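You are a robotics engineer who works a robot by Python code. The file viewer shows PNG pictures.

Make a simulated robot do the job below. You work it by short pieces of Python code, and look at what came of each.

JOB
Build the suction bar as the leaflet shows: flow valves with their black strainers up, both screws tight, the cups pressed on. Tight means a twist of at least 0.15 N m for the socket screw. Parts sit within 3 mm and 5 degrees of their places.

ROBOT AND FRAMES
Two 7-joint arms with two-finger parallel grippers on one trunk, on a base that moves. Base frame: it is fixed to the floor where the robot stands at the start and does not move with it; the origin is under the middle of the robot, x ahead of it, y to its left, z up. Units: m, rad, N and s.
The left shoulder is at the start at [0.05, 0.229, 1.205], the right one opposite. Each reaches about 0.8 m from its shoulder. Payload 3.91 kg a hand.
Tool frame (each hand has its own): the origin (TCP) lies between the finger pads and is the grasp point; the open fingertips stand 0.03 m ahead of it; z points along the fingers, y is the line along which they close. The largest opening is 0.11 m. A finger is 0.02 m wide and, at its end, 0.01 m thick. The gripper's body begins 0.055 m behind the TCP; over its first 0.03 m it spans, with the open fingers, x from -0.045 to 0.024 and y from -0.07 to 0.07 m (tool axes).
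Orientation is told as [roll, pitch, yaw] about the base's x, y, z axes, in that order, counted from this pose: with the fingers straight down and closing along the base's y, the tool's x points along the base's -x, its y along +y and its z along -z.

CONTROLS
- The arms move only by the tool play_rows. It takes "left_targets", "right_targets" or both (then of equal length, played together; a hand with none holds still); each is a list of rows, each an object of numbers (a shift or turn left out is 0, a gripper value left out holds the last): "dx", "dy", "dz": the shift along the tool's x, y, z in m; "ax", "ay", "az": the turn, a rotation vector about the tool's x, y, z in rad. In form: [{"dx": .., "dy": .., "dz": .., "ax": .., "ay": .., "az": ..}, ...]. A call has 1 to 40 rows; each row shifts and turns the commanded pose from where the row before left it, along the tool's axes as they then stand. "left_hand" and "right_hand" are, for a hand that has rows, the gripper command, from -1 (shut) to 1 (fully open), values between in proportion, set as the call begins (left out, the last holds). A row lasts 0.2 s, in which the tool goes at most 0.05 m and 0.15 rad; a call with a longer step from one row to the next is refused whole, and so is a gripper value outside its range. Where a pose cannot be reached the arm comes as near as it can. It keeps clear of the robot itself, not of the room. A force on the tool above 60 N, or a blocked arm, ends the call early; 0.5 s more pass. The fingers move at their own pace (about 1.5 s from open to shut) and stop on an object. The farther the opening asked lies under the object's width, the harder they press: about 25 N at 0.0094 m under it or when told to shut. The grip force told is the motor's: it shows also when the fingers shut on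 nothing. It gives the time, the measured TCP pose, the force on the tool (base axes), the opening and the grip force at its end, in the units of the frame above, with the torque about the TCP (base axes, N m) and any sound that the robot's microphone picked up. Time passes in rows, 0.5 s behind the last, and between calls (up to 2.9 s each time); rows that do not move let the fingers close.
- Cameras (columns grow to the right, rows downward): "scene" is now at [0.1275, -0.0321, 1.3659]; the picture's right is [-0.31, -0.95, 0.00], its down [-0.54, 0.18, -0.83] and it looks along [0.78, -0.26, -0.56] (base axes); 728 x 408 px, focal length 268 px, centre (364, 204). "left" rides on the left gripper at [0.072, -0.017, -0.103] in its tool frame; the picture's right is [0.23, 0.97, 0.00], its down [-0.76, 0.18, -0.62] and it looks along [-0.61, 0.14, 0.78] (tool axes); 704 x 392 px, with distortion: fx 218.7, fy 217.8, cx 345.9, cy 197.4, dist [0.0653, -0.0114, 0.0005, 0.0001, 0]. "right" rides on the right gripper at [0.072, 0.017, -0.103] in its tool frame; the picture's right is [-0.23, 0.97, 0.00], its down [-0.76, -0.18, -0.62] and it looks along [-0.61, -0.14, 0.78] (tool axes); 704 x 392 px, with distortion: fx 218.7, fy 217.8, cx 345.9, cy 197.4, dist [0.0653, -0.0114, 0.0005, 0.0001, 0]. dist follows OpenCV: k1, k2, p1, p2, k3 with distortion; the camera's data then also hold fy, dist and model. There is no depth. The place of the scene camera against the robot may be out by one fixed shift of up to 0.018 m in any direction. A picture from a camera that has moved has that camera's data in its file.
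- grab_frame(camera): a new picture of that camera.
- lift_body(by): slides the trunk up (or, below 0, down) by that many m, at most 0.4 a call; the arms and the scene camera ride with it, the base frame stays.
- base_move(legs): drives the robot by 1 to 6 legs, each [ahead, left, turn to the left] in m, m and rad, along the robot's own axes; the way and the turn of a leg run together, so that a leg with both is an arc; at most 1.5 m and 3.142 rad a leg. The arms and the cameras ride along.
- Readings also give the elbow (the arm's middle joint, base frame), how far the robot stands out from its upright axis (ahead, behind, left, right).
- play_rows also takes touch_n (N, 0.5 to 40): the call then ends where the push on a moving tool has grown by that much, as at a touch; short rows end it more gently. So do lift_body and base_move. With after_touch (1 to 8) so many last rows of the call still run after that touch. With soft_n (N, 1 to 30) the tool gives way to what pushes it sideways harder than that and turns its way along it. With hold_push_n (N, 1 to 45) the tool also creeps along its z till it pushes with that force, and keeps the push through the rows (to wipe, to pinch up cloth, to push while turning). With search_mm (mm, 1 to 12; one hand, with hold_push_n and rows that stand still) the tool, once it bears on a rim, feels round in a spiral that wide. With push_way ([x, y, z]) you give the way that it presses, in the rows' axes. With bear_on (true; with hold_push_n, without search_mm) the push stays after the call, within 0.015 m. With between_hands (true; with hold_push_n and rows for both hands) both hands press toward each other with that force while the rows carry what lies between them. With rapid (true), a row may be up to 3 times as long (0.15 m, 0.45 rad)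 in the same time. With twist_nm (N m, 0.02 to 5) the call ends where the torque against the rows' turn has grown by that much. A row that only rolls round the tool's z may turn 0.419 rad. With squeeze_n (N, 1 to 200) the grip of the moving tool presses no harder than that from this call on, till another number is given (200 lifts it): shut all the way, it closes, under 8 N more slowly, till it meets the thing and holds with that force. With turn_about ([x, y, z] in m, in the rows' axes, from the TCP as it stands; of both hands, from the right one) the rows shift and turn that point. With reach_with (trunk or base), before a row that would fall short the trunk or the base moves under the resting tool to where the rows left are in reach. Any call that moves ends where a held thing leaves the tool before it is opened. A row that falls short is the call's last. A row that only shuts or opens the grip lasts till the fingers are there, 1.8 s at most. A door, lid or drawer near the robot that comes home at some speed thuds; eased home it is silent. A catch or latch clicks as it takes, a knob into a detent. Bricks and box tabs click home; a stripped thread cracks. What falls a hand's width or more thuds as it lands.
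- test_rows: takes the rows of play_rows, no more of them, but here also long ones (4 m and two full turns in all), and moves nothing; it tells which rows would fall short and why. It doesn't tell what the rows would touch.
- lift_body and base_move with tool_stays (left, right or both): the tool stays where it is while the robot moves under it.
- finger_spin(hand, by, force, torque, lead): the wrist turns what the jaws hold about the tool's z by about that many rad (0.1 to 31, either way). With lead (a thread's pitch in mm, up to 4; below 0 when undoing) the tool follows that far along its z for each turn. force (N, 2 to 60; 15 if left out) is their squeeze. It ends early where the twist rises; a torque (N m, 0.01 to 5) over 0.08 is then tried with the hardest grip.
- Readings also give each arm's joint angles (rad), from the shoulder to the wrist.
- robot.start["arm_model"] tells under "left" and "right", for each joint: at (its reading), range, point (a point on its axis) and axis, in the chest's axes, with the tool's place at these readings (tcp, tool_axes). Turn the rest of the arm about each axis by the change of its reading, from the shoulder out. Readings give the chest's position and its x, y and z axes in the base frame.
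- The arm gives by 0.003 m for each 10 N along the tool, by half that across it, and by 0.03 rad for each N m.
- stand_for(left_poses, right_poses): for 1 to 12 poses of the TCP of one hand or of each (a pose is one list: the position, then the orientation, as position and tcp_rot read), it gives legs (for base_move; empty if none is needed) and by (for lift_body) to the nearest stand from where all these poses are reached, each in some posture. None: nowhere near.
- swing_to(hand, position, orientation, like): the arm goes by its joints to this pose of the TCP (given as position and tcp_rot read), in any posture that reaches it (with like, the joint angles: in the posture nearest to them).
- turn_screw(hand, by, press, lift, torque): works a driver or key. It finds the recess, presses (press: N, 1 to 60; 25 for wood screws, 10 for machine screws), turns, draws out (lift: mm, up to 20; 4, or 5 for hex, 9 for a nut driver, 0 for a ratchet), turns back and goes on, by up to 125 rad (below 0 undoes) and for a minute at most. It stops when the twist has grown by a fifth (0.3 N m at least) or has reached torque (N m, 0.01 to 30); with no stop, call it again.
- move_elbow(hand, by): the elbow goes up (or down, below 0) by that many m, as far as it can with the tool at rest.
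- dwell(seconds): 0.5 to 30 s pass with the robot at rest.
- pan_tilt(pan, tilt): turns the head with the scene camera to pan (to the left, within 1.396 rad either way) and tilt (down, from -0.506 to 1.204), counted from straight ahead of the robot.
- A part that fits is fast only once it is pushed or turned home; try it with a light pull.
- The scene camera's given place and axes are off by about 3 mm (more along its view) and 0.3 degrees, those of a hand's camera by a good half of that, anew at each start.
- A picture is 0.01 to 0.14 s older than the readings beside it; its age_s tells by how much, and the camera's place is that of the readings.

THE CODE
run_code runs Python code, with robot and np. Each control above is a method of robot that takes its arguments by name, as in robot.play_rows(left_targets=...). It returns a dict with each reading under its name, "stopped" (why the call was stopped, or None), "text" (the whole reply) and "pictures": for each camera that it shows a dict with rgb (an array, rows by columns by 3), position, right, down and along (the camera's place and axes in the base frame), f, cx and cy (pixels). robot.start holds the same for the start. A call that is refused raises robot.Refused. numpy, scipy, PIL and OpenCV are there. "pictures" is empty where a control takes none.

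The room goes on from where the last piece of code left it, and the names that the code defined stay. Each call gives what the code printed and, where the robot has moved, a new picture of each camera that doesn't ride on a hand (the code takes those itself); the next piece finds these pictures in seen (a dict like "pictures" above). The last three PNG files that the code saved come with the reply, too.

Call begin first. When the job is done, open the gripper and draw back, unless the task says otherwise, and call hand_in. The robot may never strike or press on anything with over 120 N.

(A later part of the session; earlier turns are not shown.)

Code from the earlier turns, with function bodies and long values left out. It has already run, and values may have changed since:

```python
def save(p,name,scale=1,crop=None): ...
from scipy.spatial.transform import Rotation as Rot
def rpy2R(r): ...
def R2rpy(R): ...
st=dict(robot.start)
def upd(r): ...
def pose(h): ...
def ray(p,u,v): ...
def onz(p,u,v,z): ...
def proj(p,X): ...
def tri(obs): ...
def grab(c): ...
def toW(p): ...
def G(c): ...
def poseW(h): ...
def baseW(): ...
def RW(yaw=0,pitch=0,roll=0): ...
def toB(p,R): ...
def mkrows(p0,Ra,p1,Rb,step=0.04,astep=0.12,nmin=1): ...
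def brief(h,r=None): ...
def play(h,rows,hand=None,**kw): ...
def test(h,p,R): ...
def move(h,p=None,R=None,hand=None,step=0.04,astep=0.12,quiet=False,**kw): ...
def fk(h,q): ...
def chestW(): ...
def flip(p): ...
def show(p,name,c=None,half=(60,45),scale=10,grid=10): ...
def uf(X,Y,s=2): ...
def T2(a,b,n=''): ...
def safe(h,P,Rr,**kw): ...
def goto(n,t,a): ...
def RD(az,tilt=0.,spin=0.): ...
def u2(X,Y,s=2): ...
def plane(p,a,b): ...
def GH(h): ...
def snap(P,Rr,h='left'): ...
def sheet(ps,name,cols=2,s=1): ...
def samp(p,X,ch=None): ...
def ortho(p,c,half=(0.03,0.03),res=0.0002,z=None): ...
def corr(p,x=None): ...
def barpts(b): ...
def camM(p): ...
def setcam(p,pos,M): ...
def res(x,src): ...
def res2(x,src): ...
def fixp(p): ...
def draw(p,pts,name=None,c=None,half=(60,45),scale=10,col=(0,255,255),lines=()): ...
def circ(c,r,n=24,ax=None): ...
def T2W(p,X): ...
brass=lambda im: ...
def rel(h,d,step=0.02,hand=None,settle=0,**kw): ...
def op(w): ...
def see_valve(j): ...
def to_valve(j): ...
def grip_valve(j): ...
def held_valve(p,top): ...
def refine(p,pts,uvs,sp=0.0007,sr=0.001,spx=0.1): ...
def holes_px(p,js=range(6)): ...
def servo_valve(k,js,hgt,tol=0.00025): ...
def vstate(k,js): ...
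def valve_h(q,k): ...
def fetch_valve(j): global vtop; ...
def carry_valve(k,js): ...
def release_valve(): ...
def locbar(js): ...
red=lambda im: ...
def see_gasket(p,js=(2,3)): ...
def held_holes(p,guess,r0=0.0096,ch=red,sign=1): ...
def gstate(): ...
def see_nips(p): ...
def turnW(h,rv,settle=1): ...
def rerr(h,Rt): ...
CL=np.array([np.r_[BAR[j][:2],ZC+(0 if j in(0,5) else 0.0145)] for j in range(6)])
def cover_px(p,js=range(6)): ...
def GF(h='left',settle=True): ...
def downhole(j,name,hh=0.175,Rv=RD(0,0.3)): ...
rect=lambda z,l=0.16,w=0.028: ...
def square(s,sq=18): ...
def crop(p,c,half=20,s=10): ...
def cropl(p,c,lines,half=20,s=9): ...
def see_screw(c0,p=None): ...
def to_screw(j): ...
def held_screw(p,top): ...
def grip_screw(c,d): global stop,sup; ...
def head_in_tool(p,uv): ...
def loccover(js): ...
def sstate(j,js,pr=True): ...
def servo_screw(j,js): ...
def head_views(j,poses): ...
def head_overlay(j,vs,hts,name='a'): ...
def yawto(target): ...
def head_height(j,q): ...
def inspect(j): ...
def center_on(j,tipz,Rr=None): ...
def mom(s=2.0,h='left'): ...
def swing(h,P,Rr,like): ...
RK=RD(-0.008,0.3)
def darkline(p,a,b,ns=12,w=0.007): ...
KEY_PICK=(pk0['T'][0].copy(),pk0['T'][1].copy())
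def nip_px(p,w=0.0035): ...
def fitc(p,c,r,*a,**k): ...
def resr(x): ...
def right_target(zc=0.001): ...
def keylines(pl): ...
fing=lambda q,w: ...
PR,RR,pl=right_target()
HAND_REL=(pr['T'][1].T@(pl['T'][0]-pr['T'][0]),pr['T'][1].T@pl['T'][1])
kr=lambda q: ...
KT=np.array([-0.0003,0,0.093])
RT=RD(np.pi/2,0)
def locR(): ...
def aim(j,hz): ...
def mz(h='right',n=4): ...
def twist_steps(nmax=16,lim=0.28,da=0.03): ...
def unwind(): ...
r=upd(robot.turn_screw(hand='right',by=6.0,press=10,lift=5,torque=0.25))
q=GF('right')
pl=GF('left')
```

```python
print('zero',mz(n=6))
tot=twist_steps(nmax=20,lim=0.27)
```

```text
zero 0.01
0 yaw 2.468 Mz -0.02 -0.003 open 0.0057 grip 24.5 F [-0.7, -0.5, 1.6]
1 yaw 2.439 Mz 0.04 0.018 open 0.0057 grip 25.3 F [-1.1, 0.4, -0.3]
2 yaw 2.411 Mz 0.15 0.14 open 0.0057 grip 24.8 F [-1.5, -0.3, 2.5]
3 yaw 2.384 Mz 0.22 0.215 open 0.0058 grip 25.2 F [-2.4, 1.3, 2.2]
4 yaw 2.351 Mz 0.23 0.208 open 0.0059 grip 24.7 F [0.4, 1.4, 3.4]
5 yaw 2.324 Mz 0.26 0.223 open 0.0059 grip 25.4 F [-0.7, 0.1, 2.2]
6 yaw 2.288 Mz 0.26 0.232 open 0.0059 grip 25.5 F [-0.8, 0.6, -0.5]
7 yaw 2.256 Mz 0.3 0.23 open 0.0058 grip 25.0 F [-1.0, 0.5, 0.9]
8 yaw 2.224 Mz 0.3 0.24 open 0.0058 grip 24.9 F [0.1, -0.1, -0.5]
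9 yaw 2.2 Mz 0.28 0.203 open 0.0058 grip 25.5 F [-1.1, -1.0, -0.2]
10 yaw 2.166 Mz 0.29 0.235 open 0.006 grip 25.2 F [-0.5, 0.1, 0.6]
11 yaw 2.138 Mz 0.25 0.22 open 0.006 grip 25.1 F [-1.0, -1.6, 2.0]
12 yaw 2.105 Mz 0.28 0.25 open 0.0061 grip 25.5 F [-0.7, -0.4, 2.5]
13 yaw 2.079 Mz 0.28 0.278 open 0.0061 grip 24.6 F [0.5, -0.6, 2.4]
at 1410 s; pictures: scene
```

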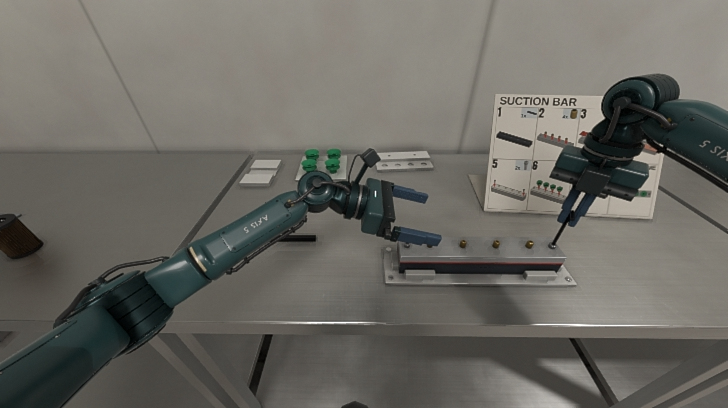

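```python
tot=twist_steps(nmax=10,lim=0.31,da=0.04)
def unwind():
    for k in range(20):
        m=mz(n=3)
        if m<0.04: break
        play('right',[{'az':-0.02}],turn_about=[float(x) for x in KT])
    for k in range(3):
        play('right',[{'az':-0.012}],turn_about=[float(x) for x in KT]);m=mz(n=4);print(round(m,3),st['right_opening'],st['right_ft_force'])
        if m<-0.02: break
    for k in range(9):
        rel('right',[0,0,0.0012],settle=2)
        assert st['right_ft_force'][2]>-7,st['right_ft_force']
    brief('right')
unwind()
q=GF('right');print((T2W(q,KT)[0]-CL[5]-[0,0,0.008])*1000)
pl=GF('left');draw(pl,[],'b',CL[5]+[0,0,0.015],(25,25),16,lines=kr(q)+[circ(CL[5]+[0,0,0.008],0.0065)])
```

```text
0 yaw 2.039 Mz 0.31 0.25 open 0.0064 grip 25.0 F [-0.8, -0.5, 1.8]
1 yaw 1.999 Mz 0.27 0.247 open 0.0064 grip 25.1 F [-2.4, 0.1, 2.5]
2 yaw 1.955 Mz 0.31 0.237 open 0.0067 grip 24.8 F [-0.7, -1.5, 2.8]
3 yaw 1.915 Mz 0.29 0.27 open 0.0068 grip 24.5 F [-1.0, -0.6, 3.3]
4 yaw 1.873 Mz 0.3 0.235 open 0.0071 grip 25.0 F [-0.6, -1.3, 0.4]
5 yaw 1.839 Mz 0.37 0.29 open 0.0076 grip 25.6 F [0.6, -1.7, 0.1]
0.013 0.0056 [1.0, -0.6, 3.1]
0.03 0.0056 [0.6, 0.5, 2.6]
0.005 0.0056 [-0.7, -0.7, 2.0]
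right p [ 0.6849 -0.2778  1.0672] rpy [ 0.005 -0.02   2.477] F [1.2 0.  0.5] M [-0.02  0.02 -0.05] open 0.0056 grip 24.7 | stop: None
[0.3217 0.3512 4.9274]
b origin 326 47 scale 16
at 1451 s; pictures: scene, b.png
```

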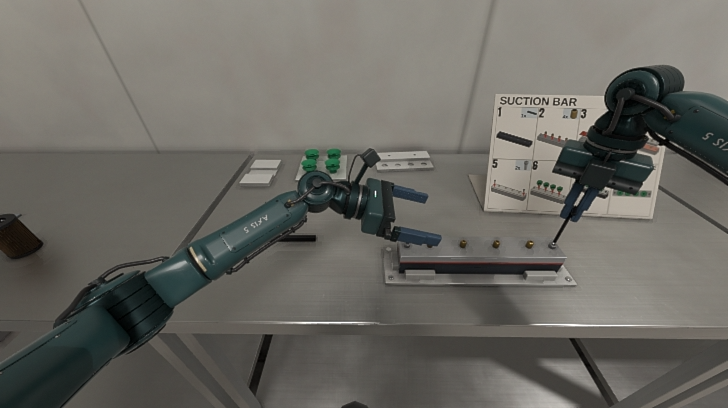

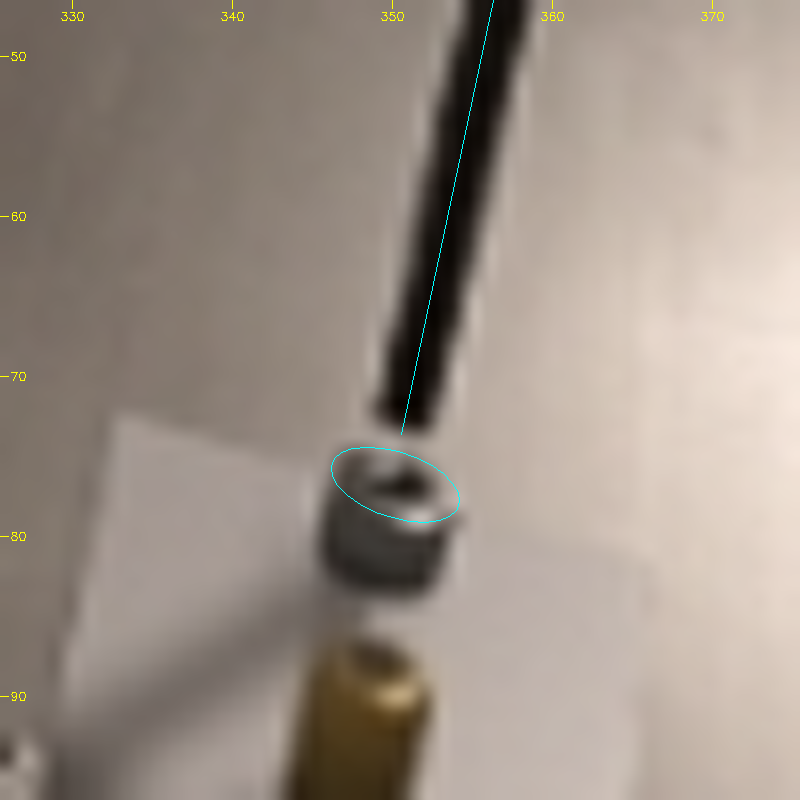

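```python
rel('right',[0,0,0.03],step=0.006)
safe('left',[0.69,0.17,1.04],RD(-np.pi/2,1.25));safe('left',[0.69,0.17,1.0],RD(-np.pi/2,1.25))
safe('right',CL[0]+[0,0,0.045]-RT@KT,RT,step=0.02,astep=0.1)
pl=GF('left');ob=cover_px(pl,[1,2,3,4]);print({j:((onz(pl,*uv,CL[j][2])-CL[j])[:2]*1000).round(1).tolist() for j,uv in ob.items()})
CLs=CL.copy();CL[0,0]+=0.0008
q=aim(0,0.005)
r=upd(robot.turn_screw(hand='right',by=2.0,press=10,lift=5,torque=0.25));print('\n'.join(r['text'].split('\n')[-2:]));brief('right')
q=GF('right');o_=T2W(q,KT)[0]-CL[0]-[0,0,0.008];print(o_*1000)
assert o_[2]<-0.003
tot=twist_steps(nmax=16,lim=0.27,da=0.035)
```

```text
left p [0.6878 0.1717 1.042 ] rpy [0.002 1.252 1.576] F [ 0.1 -0.3 -0.8] M [-0.02 -0.02  0.02] open 0.1101 grip 0.1 | stop: None
left p [0.6913 0.1686 0.9996] rpy [0.003 1.246 1.574] F [-0.2  0.5  0.3] M [ 0.   -0.01 -0.04] open 0.1101 grip 0.1 | stop: None
right p [0.6848 0.0128 1.0993] rpy [ 0.001 -0.004 -1.568] F [ 0.1 -0.4 -0.1] M [ 0.02 -0.03 -0.01] open 0.0056 grip 25.0 | stop: None
{}
[-0.45 -1.62 37.26] [ 0.004   0.001  -0.0008]
[-0.36 -0.67  5.51] [ 0.004   0.001  -0.0008]
[-1.09 -0.78  3.41] [ 0.004   0.001  -0.0008]
[0.44 0.23 6.19] [ 0.004   0.001  -0.0008]
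[ 0.08 -1.19  4.66] [ 0.004   0.001  -0.0008]
turned: 0.052
stopped: the grip bears no more twist
right p [0.6862 0.0142 1.0585] rpy [-0.026  0.001 -1.72 ] F [-1.2  0.9  0.6] M [0.03 0.11 0.12] open 0.0061 grip 24.4 | stop: the grip bears no more twist
[-1.2834  0.0618 -3.9007]
0 yaw -2.122 Mz 0.27 0.198 open 0.0062 grip 24.8 F [-1.1, 2.3, -0.9]
1 yaw -2.148 Mz 0.21 0.235 open 0.0062 grip 25.4 F [-0.1, 2.7, 0.8]
2 yaw -2.187 Mz 0.23 0.208 open 0.0063 grip 24.9 F [-1.6, 2.3, 0.0]
3 yaw -2.221 Mz 0.25 0.242 open 0.0067 grip 25.1 F [-0.8, 2.6, -0.4]
4 yaw -2.256 Mz 0.23 0.235 open 0.0068 grip 25.2 F [0.1, 3.5, 0.2]
5 yaw -2.292 Mz 0.24 0.237 open 0.0071 grip 25.2 F [-0.8, 2.8, 1.2]
6 yaw -2.327 Mz 0.25 0.215 open 0.0072 grip 25.1 F [-0.4, 2.2, 2.3]
7 yaw -2.363 Mz 0.24 0.21 open 0.0076 grip 24.9 F [-0.4, 1.8, 2.2]
at 1520 s; pictures: scene
```

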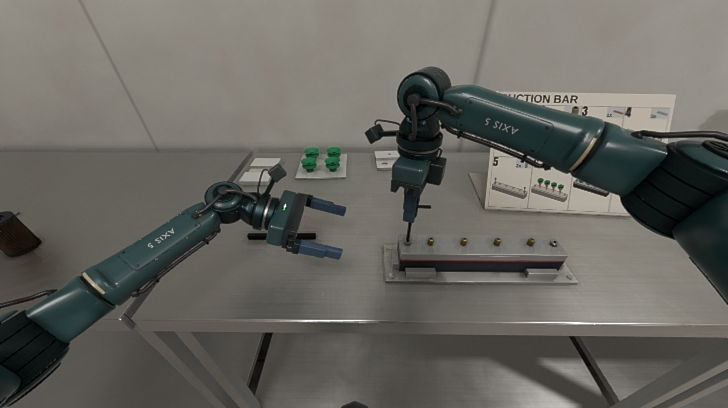

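```python
unwind()
rel('right',[0,0,0.03],step=0.006)
CL=CLs.copy()
safe('left',[0.66,0.27,1.06],RD(-np.pi/2,0.93),hand=op(0.03))
safe('right',[0.67,0.06,1.11],RD(np.pi/2,0.3,-0.6),step=0.02,astep=0.08)
safe('right',[0.659,0.12,1.04],RR,step=0.015,astep=0.08)
pr=GF('right');t,Rt=pr['T'];PL=t+Rt@HAND_REL[0];RL=Rt@HAND_REL[1]
safe('left',PL-0.045*RL[:,2],RL);pl=GF('left')
draw(pr,[],'a',(345,160),(80,80),6,lines=kr(pr));draw(pl,[],'b',(345,110),(100,100),5,lines=kr(pr)+fing(pr,0.003))
```

```text
0.043 0.0053 [0.1, 0.4, 0.4]
0.005 0.0053 [-0.3, 0.8, 0.1]
0.007 0.0053 [0.4, 0.2, -0.5]
right p [0.6875 0.0141 1.067 ] rpy [-0.024  0.    -1.627] F [ 1.  -0.6 -0.3] M [ 0.02 -0.    0.  ] open 0.0053 grip 24.5 | stop: None
left p [0.6597 0.2689 1.0587] rpy [-0.013  0.928  1.566] F [-0.4  0.7  0.3] M [0.   0.02 0.01] open 0.0649 grip 0.2 | stop: None
right p [0.6688 0.0603 1.1108] rpy [ 0.179  0.245 -0.943] F [ 0.5 -0.1  0.6] M [ 0.02 -0.    0.02] open 0.0053 grip 24.8 | stop: None
right p [0.6603 0.1185 1.0384] rpy [ 0.945 -0.003  0.001] F [0.7 0.2 0. ] M [-0.06  0.01  0.03] open 0.0053 grip 25.4 | stop: None
left p [0.6616 0.2111 1.0512] rpy [0.006 0.928 1.572] F [-0.6  0.6  0.5] M [-0.01  0.02 -0.02] open 0.0294 grip 0.1 | stop: None
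a origin 265 80 scale 6
b origin 245 10 scale 5
at 1567 s; pictures: scene, a.png, b.png
```

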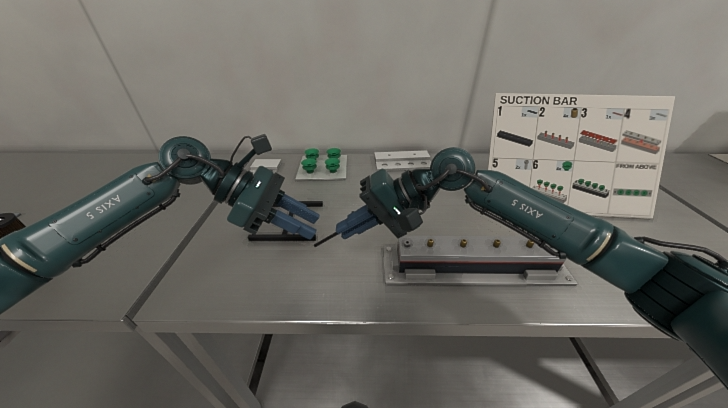

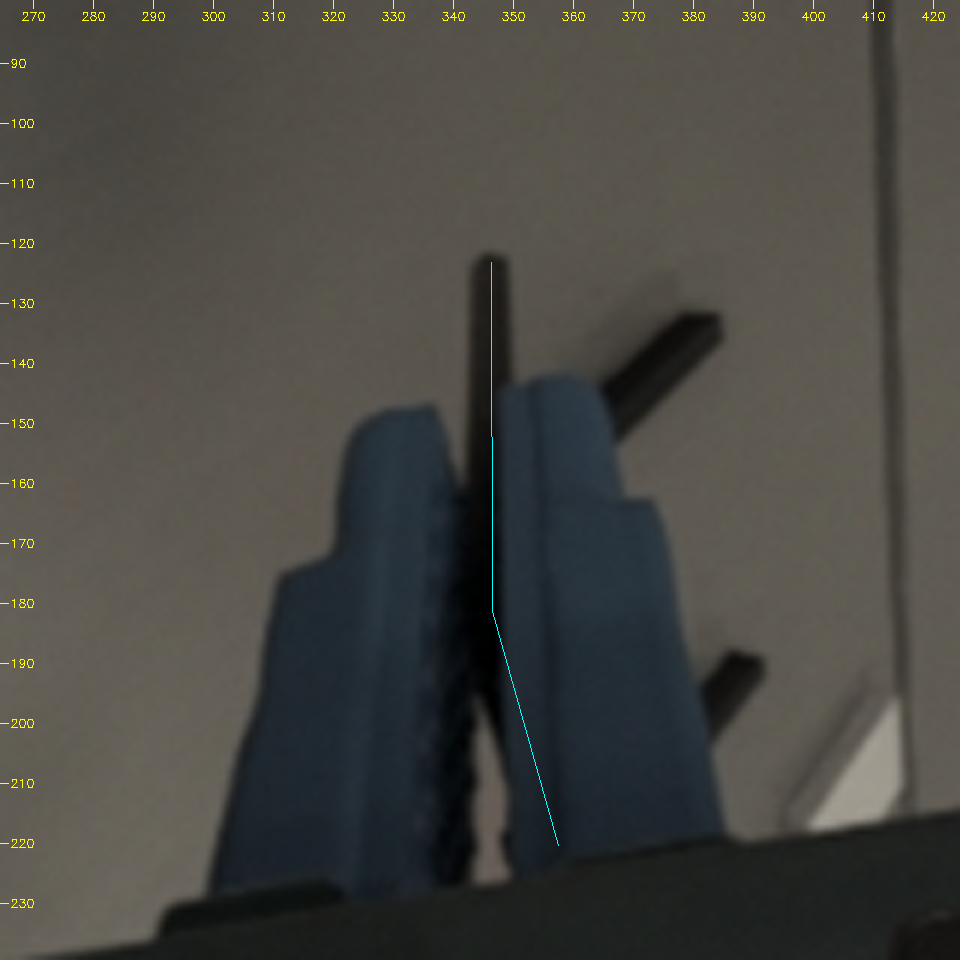

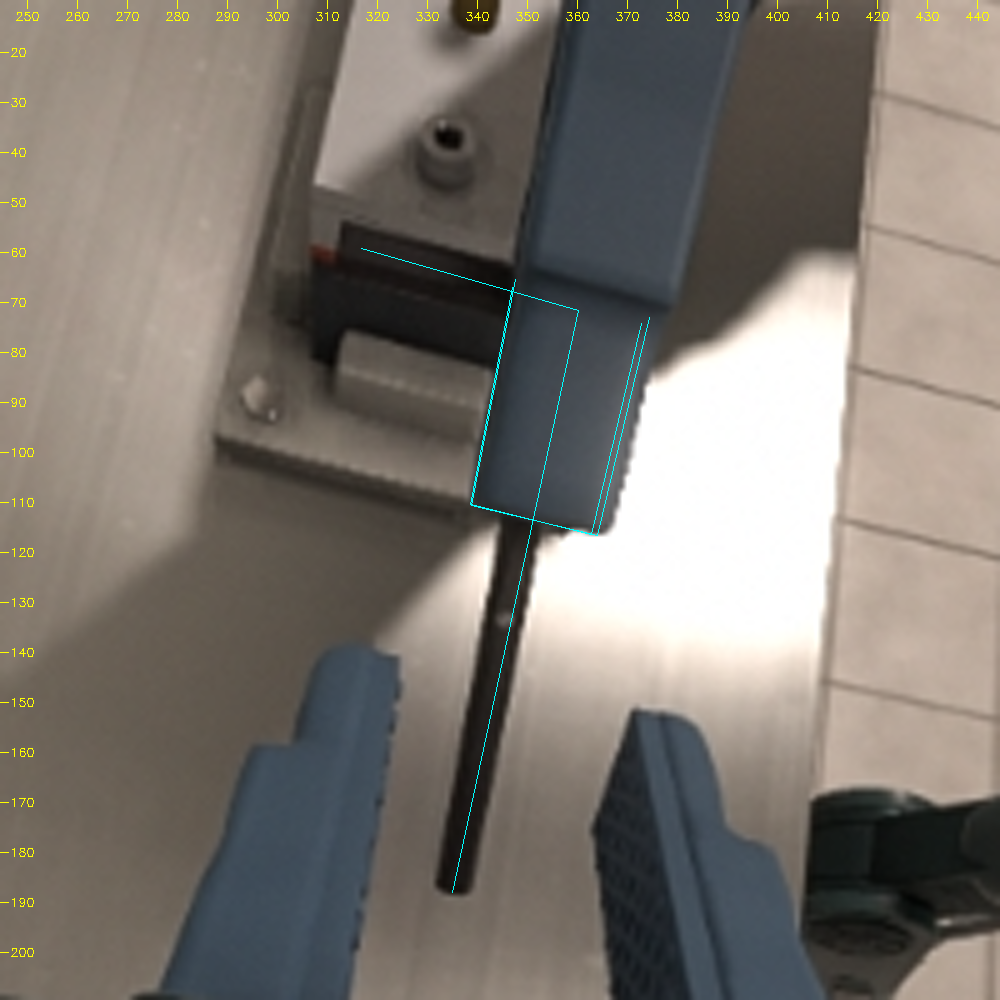

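```python
RL2=RL@Rot.from_euler('z',-0.03).as_matrix();PL2=PL+RL@[0,-0.0015,0]
safe('left',PL2-0.03*RL[:,2],RL2,quiet=True);pl=GF('left')
rel('left',PL2-pl['T'][0],step=0.004,touch_n=3);brief('left')
pl=GF('left');print(RL.T@(PL2-pl['T'][0])*1000);show(pl,'a',(345,150),(50,50),8)
rel('left',PL2-pl['T'][0])
play('left',[{}]*8,hand=-1,squeeze_n=20);brief('left');brief('right')
assert 0.004<st['left_opening']<0.008
play('right',[{}]*4,hand=op(0.03));rel('right',-RR[:,2]*0.06,step=0.006);brief('left')
pl=GF('left');draw(pl,[],'b',(345,110),(100,100),5,lines=keylines(pl))
```

```text
left p [0.6601 0.1732 1.0226] rpy [0.036 0.931 1.604] F [ 0.  -0.1 -0.6] M [-0.02  0.    0.01] open 0.0294 grip 0.0 | stop: None
[-0.8253 -1.0238  0.1075]
a origin 295 100 scale 8
left p [0.662  0.1735 1.0212] rpy [0.036 0.931 1.61 ] F [ 0.6 -0.6 -0.3] M [-0.01  0.05  0.1 ] open 0.0062 grip 18.1 | stop: None
right p [0.6598 0.1186 1.0382] rpy [ 0.943 -0.005 -0.002] F [ 0.2 -0.3 -0.4] M [-0.01 -0.05 -0.05] open 0.0053 grip 24.7 | stop: None
left p [0.6618 0.1734 1.0211] rpy [0.033 0.93  1.606] F [ 0.1  1.1 -0.3] M [ 0.   -0.03 -0.03] open 0.0061 grip 24.4 | stop: None
b origin 245 10 scale 5
at 1578 s; pictures: scene, a.png, b.png
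```

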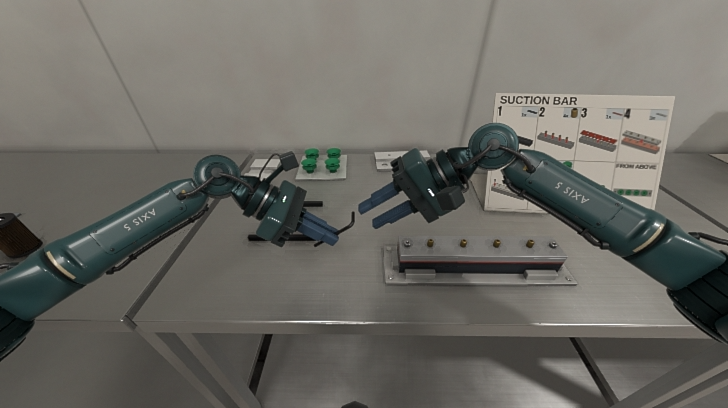

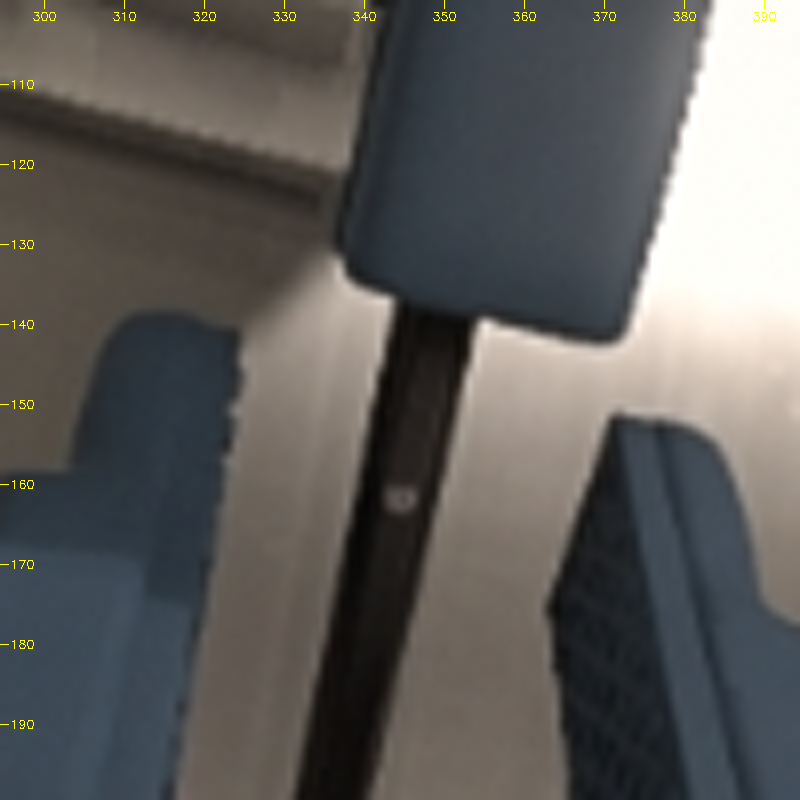

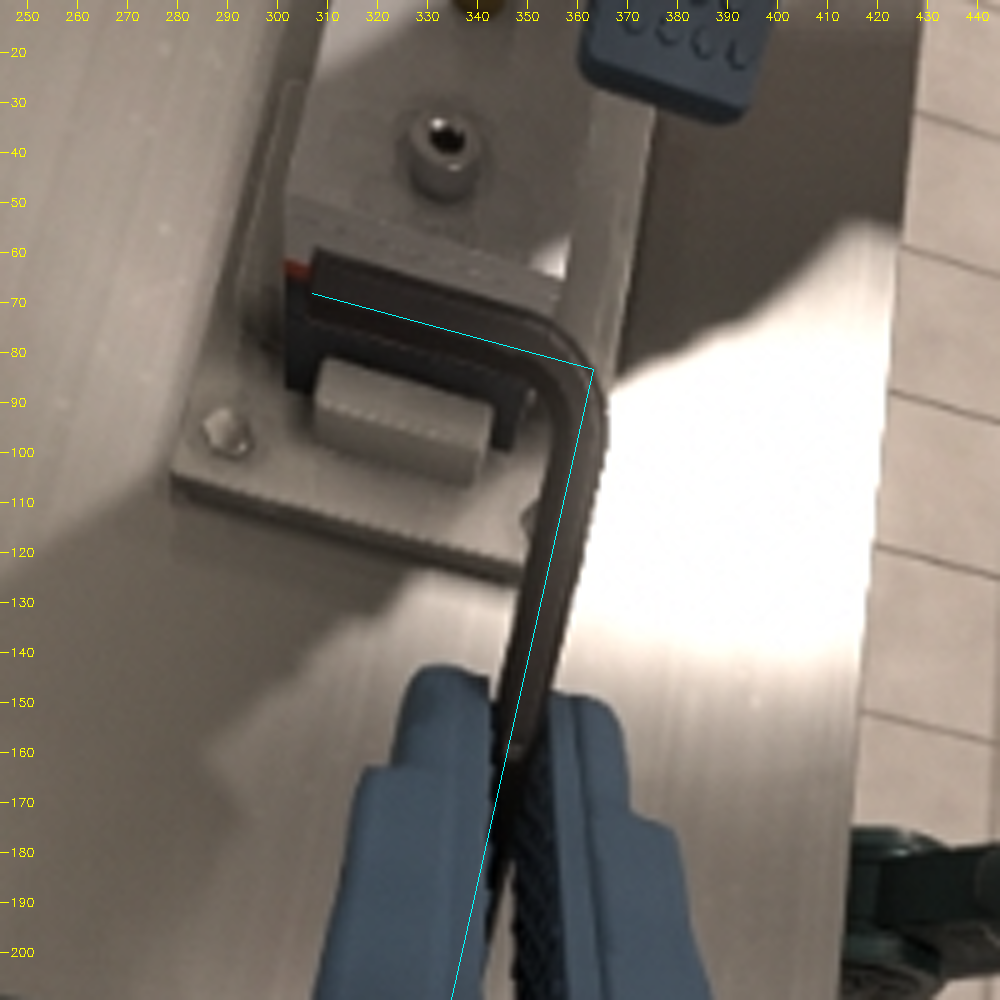

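```python
import inspect
brief('left'); brief('right'); print(baseW())
print(st.keys())
p=G('scene'); save(p,'s.png',2)
pl=GF('left'); save(pl,'l.png',2)
```

```text
left p [0.6618 0.1734 1.0211] rpy [0.033 0.93  1.606] F [ 0.3 -0.4  0.1] M [ 0.03  0.04 -0.02] open 0.0061 grip 24.6 | stop: None
right p [0.6582 0.0703 1.0745] rpy [ 0.943 -0.005 -0.002] F [ 0.4 -0.1 -0.3] M [ 0.    0.02 -0.02] open 0.0305 grip 0.0 | stop: None
[0.1821 0.1008 0.002 ]
dict_keys(['stopped', 'text', 'clock', 'left_position', 'left_tcp_rot', 'left_ft_force', 'left_moment', 'left_opening', 'left_gripper_force', 'left_joint angles', 'left_elbow', 'right_position', 'right_tcp_rot', 'right_ft_force', 'right_moment', 'right_opening', 'right_gripper_force', 'right_joint angles', 'right_elbow', 'trunk travel left (down, up)', 'robot x, y, heading', 'stands out', 'chest position', 'chest axes', 'head pan, tilt', 'pictures', 'arm_model', "right joints allow a turn about the tool's z of", "left joints allow a turn about the tool's z of", 'left_mean force', 'right_mean force', 'stopped in row 3 (left hand)', 'stopped in row 8 (left hand)', 'stopped in row 12 (left hand)', 'stopped in row 11 (left hand)', 'stopped in row 16 (left hand)', 'fingers rolled', 'strokes', 'stopped in row 15 (left hand)', 'turned', 'stopped in row 3 (right hand)'])
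at 1579 s; pictures: scene, s.png.png, l.png.png
```

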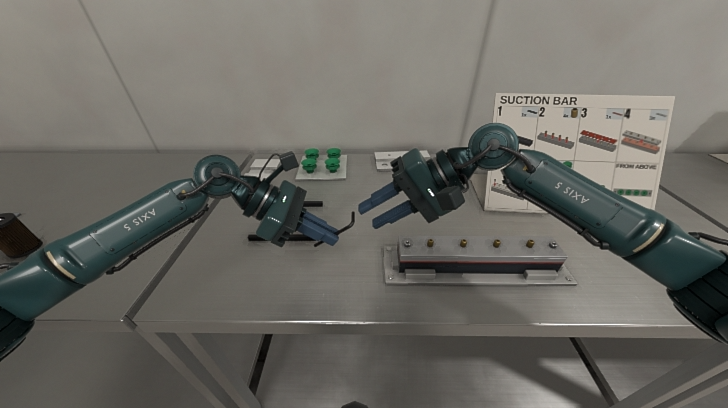

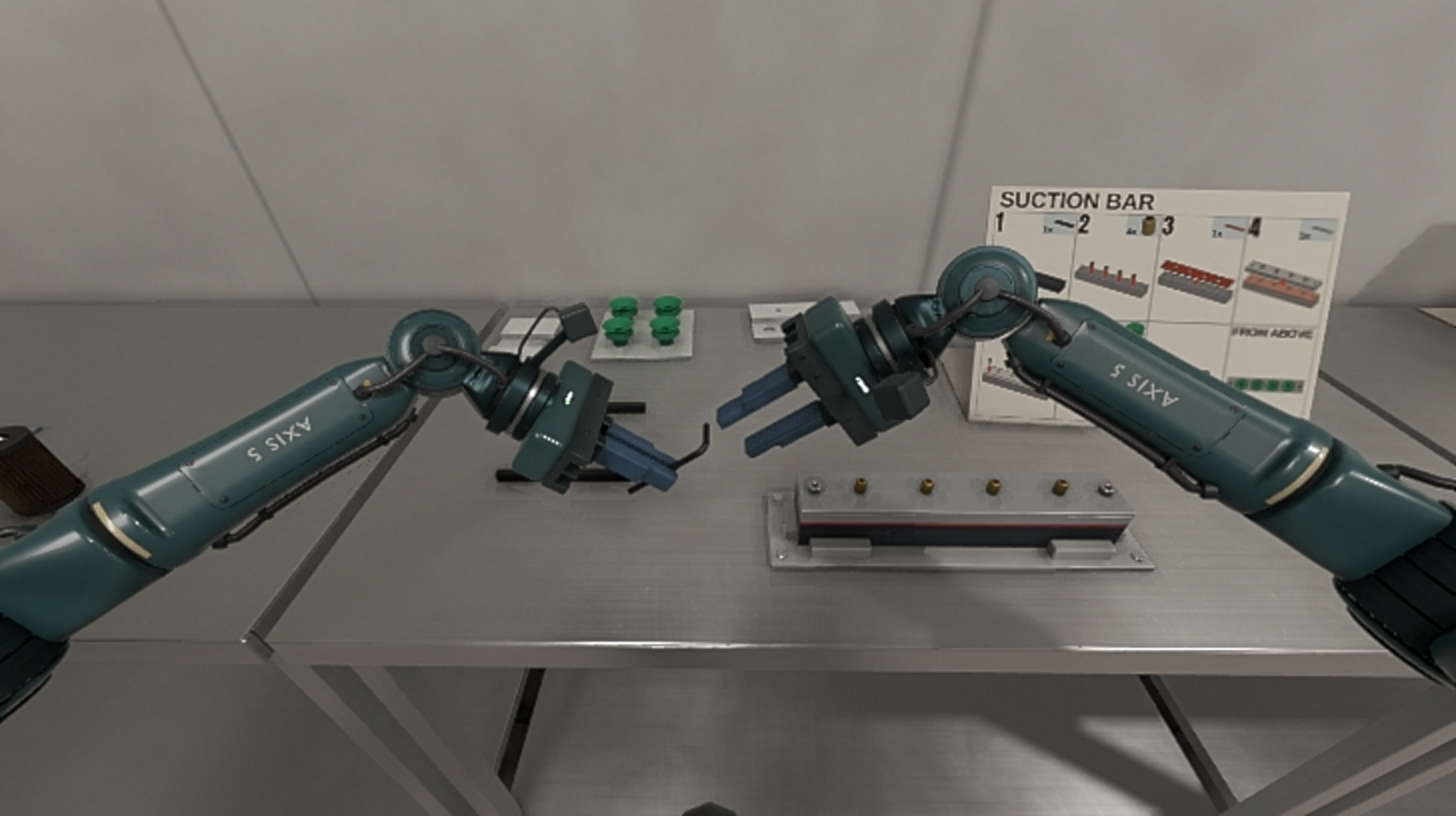

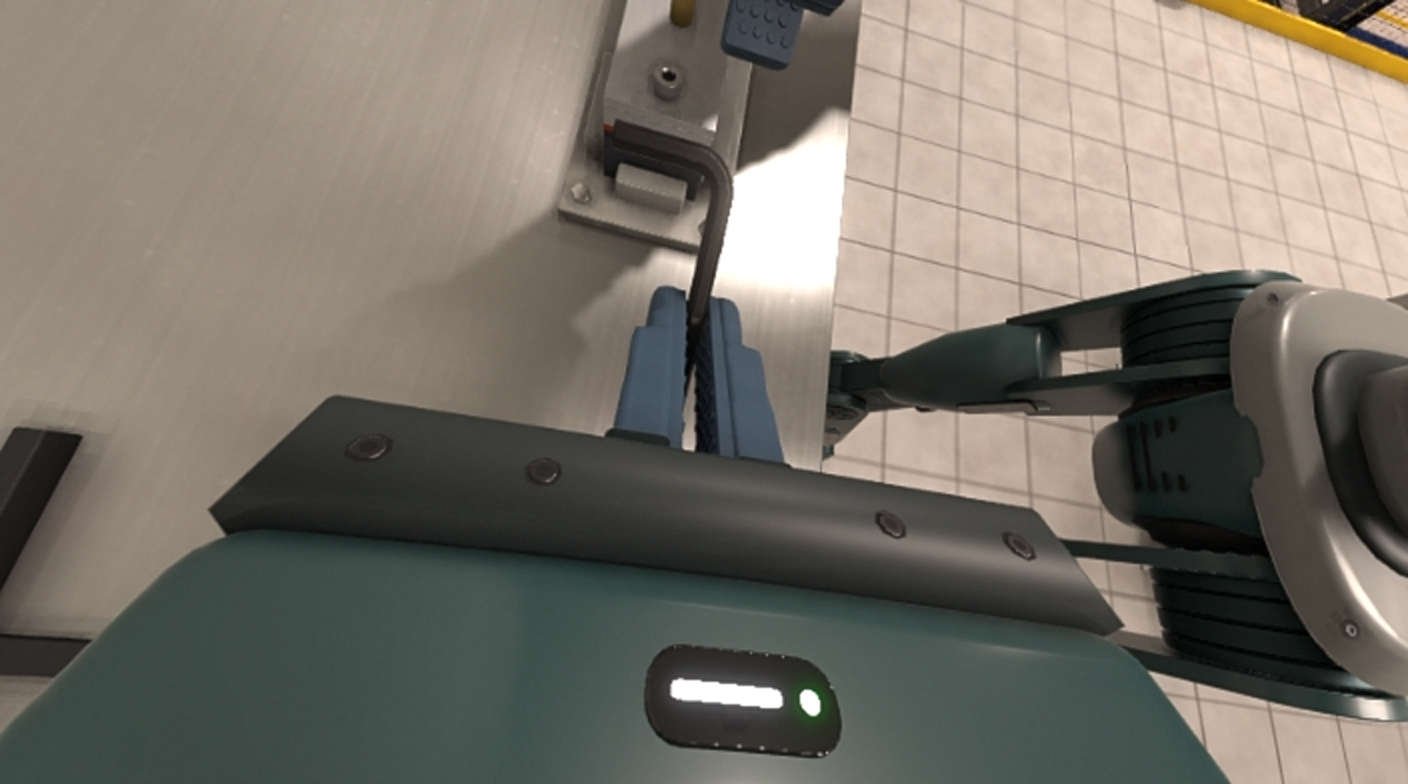

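```python
print(np.round(st['right_joint angles'],2), np.round(st['left_joint angles'],2))
Pr,Rr_=poseW('right')
safe('right',Pr+np.array([-0.03,-0.08,0.03]),Rr_,step=0.03)
print(test('right',np.array([0.452,-0.2,1.11]),RW(-0.5)))
```

```text
[ 1.14  0.65 -1.02  1.73 -1.32  1.12 -2.25] [ 1.02  0.74 -1.01  1.69 -1.27  1.12 -0.84]
right p [ 0.629  -0.0097  1.1043] rpy [ 0.943 -0.005 -0.002] F [-0.3 -0.4 -0.6] M [0.02 0.01 0.01] open 0.0305 grip 0.0 | stop: None
every row is in reach
at 1580 s; pictures: scene
```

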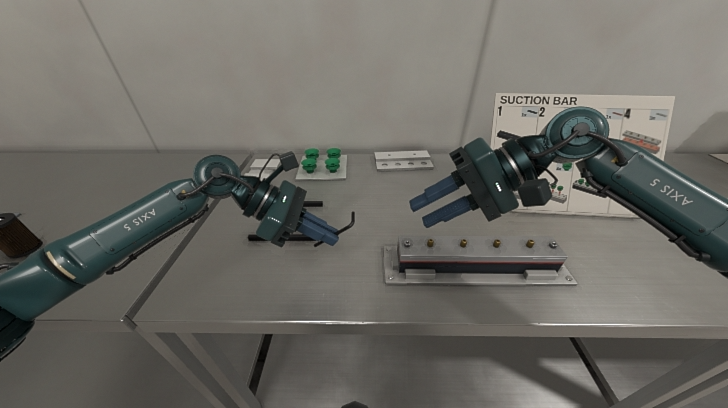

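```python
safe('right',np.array([0.452,-0.2,1.11]),RW(-0.5),step=0.03)
print(np.round(st['right_joint angles'],2), st['right_elbow'], st['stands out'])
safe('left',np.array([0.68,0.22,1.06]),RD(-0.6,0.3),step=0.012,astep=0.08)
print(np.round(st['left_joint angles'],2), st['left_elbow'])
pl=GF('left'); save(pl,'l',1)
```

```text
right p [ 0.4518 -0.2012  1.1095] rpy [ 0.002  0.005 -0.499] F [ 0.3 -0.2  0.1] M [ 0.   -0.01  0.02] open 0.0305 grip 0.1 | stop: None
[ 1.35  1.44 -0.89  2.42 -1.22  1.89 -1.61] [0.1164, -0.5092, 1.2014] [0.536, 0.295, 0.498, 0.599]
left p [0.6794 0.221  1.0606] rpy [-0.003  0.298  2.532] F [ 0.3  0.  -0.5] M [-0.02 -0.04  0.  ] open 0.0061 grip 24.9 | stop: None
[ 1.43  0.66 -1.24  1.8  -1.78  1.57  0.49] [0.636, 0.2971, 1.1698]
at 1586 s; pictures: scene, l.png
```

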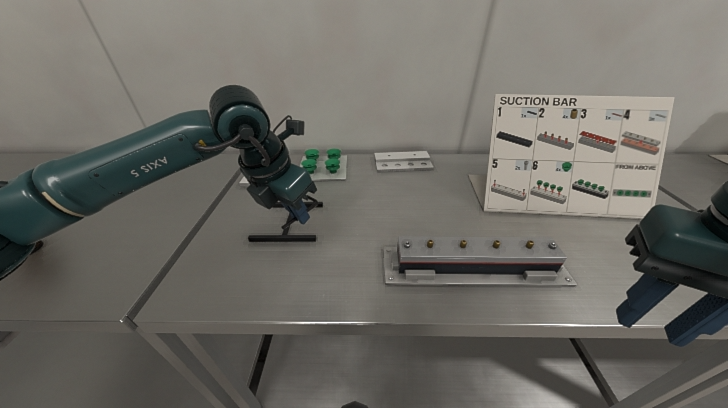

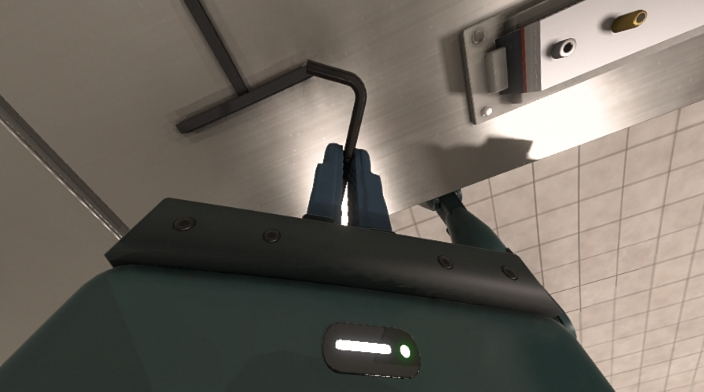

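```python
b=baseW(); print(b)
r=robot.base_move(legs=[[0.10-b[0],0.25-b[1],0]],tool_stays='left'); upd(r); print(r['stopped'], baseW()); brief('left')
if r['stopped'] is None:
    r=robot.base_move(legs=[[0,0,-1.35]],tool_stays='left'); upd(r); print(r['stopped'], baseW()); brief('left')
print(np.round(st['left_joint angles'],2), st['left_elbow'])
```

```text
[0.1821 0.1008 0.002 ]
None [0.1001 0.246  0.006 ]
left p [0.6795 0.22   1.0611] rpy [-0.003  0.298  2.533] F [ 0.7  0.2 -0.6] M [-0.03  0.03 -0.02] open 0.0061 grip 24.7 | stop: None
None [ 0.1004  0.2507 -1.336 ]
left p [0.6797 0.2215 1.0599] rpy [0.002 0.299 2.536] F [-0.   0.1 -0.9] M [ 0.04  0.01 -0.01] open 0.0061 grip 24.3 | stop: None
[ 1.39  2.46 -1.38  2.24 -1.57  1.29  0.55] [0.6407, 0.3066, 1.2469]
at 1602 s; pictures: scene
```

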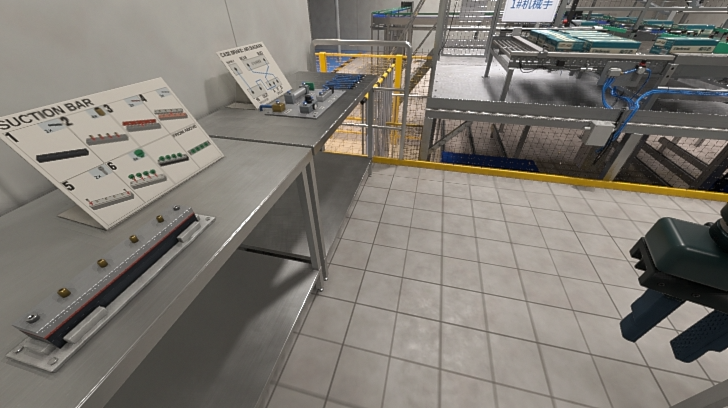

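```python
r=robot.pan_tilt(pan=1.3,tilt=0.6); upd(r)
safe('left',np.array([0.75,0.22,1.06]),RK,step=0.012,astep=0.08)
goto(0.22,0.44,-1.35); print(baseW())
goto(0.243,0.44,-1.35); print(baseW())
brief('left')
print(np.round(st['left_joint angles'],2), st['left_elbow'])
print(KEY_PICK)
pl=GF('left'); save(pl,'l',2)
```

```text
left p [0.7514 0.2224 1.0614] rpy [0.001 0.307 3.133] F [-0.6  0.1  1.1] M [-0.02 -0.01  0.01] open 0.0061 grip 23.9 | stop: None
base [ 0.219   0.4357 -1.356 ] None 1607.9
[ 0.219   0.4357 -1.356 ]
base [ 0.2463  0.4372 -1.355 ] None 1609.1
[ 0.2463  0.4372 -1.355 ]
left p [0.8928 0.4036 1.0611] rpy [0.    0.306 3.12 ] F [ 0.2 -0.   0.1] M [-0.04  0.    0.02] open 0.0061 grip 24.7 | stop: None
[ 1.29  2.27 -1.32  2.   -1.67  1.39  1.12] [0.8762, 0.3784, 1.2509]
(array([1.0592, 0.4224, 0.9369]), array([[ 0.955 , -0.0118,  0.2964],
       [-0.0092, -0.9999, -0.0103],
       [ 0.2964,  0.0071, -0.955 ]]))
at 1610 s; pictures: scene, l.png
```

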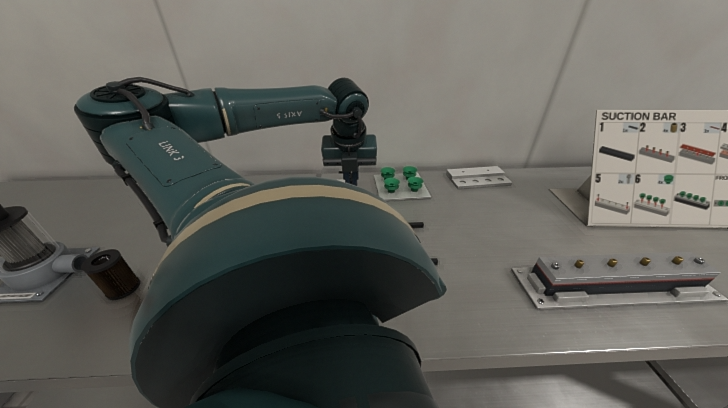

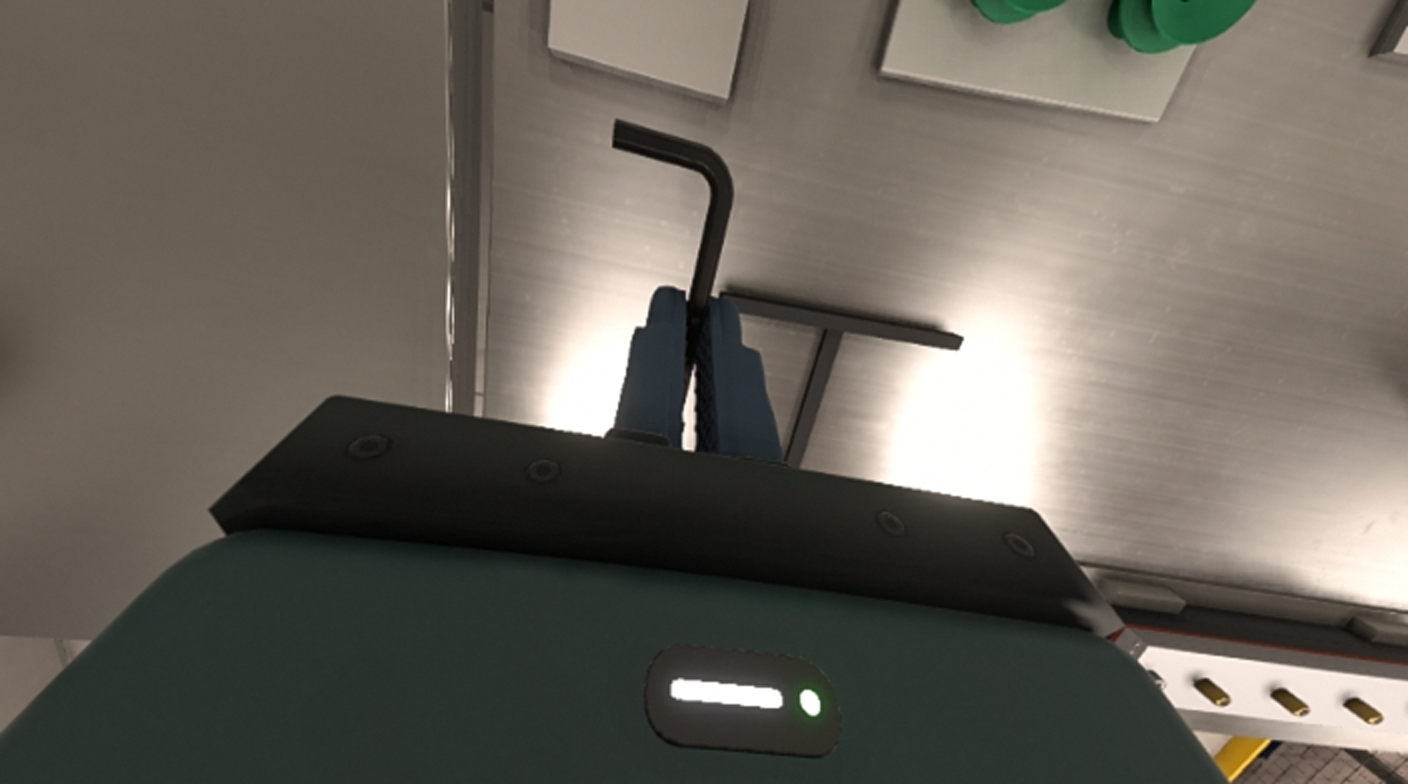

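```python
Pk,Rk=KEY_PICK
safe('left',Pk+np.array([-0.005,0,0.06]),Rk,step=0.012)
safe('left',Pk+np.array([0,0,0.02]),Rk,step=0.008)
pl=GF('left'); save(pl,'l',2)
```

```text
left p [1.0554 0.4243 0.9962] rpy [0.002 0.304 3.127] F [-0.5  0.4  0.3] M [ 0.01 -0.01  0.  ] open 0.0061 grip 24.0 | stop: None
left p [1.0583 0.4219 0.9577] rpy [0.009 0.305 3.13 ] F [ 0.3 -0.3  0.8] M [0.02 0.07 0.  ] open 0.0061 grip 24.7 | stop: None
at 1615 s; pictures: scene, l.png
```

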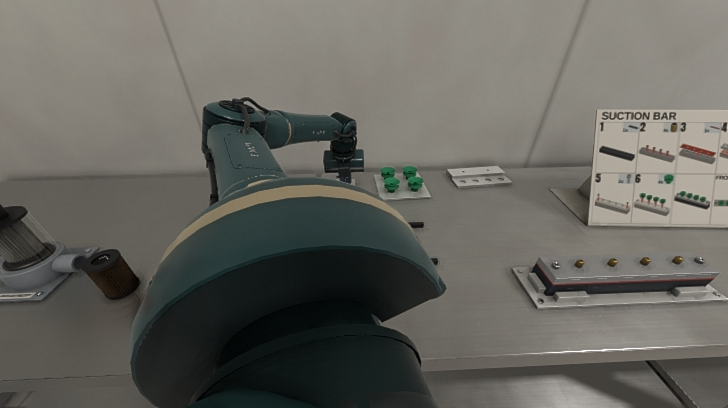

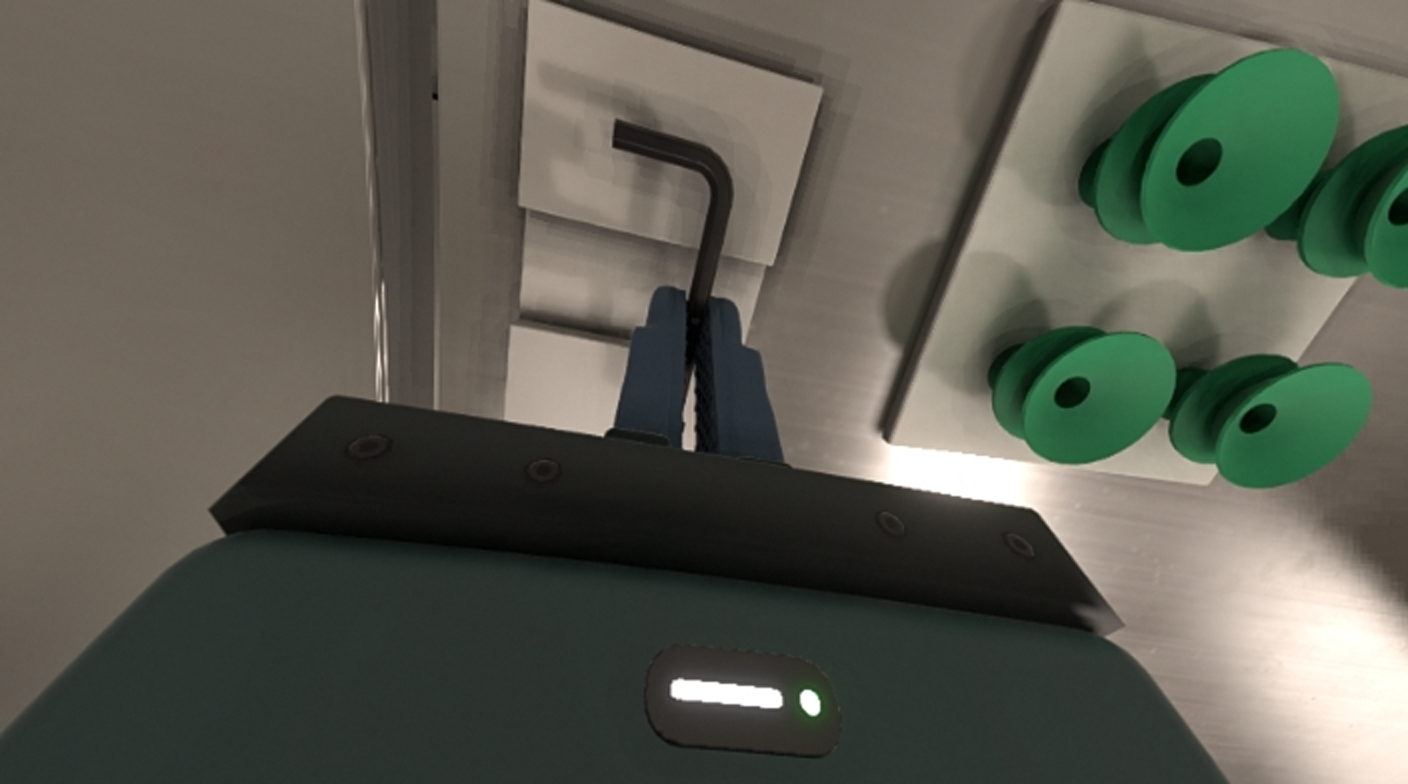

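```python
safe('left',Pk+np.array([0,0,0.006]),Rk,step=0.004)
safe('left',Pk+np.array([0,0,-0.001]),Rk,step=0.001,touch_n=3)
pl=GF('left'); save(pl,'l',2)
```

```text
left p [1.0588 0.4206 0.9427] rpy [0.008 0.296 3.138] F [0.7 0.6 0.1] M [-0.03  0.01  0.01] open 0.0061 grip 24.5 | stop: None
left p [1.059  0.423  0.9372] rpy [0.007 0.292 3.13 ] F [ 0.6  0.3 -0.9] M [0.01 0.03 0.  ] open 0.0061 grip 24.0 | stop: None
at 1619 s; pictures: scene, l.png
```

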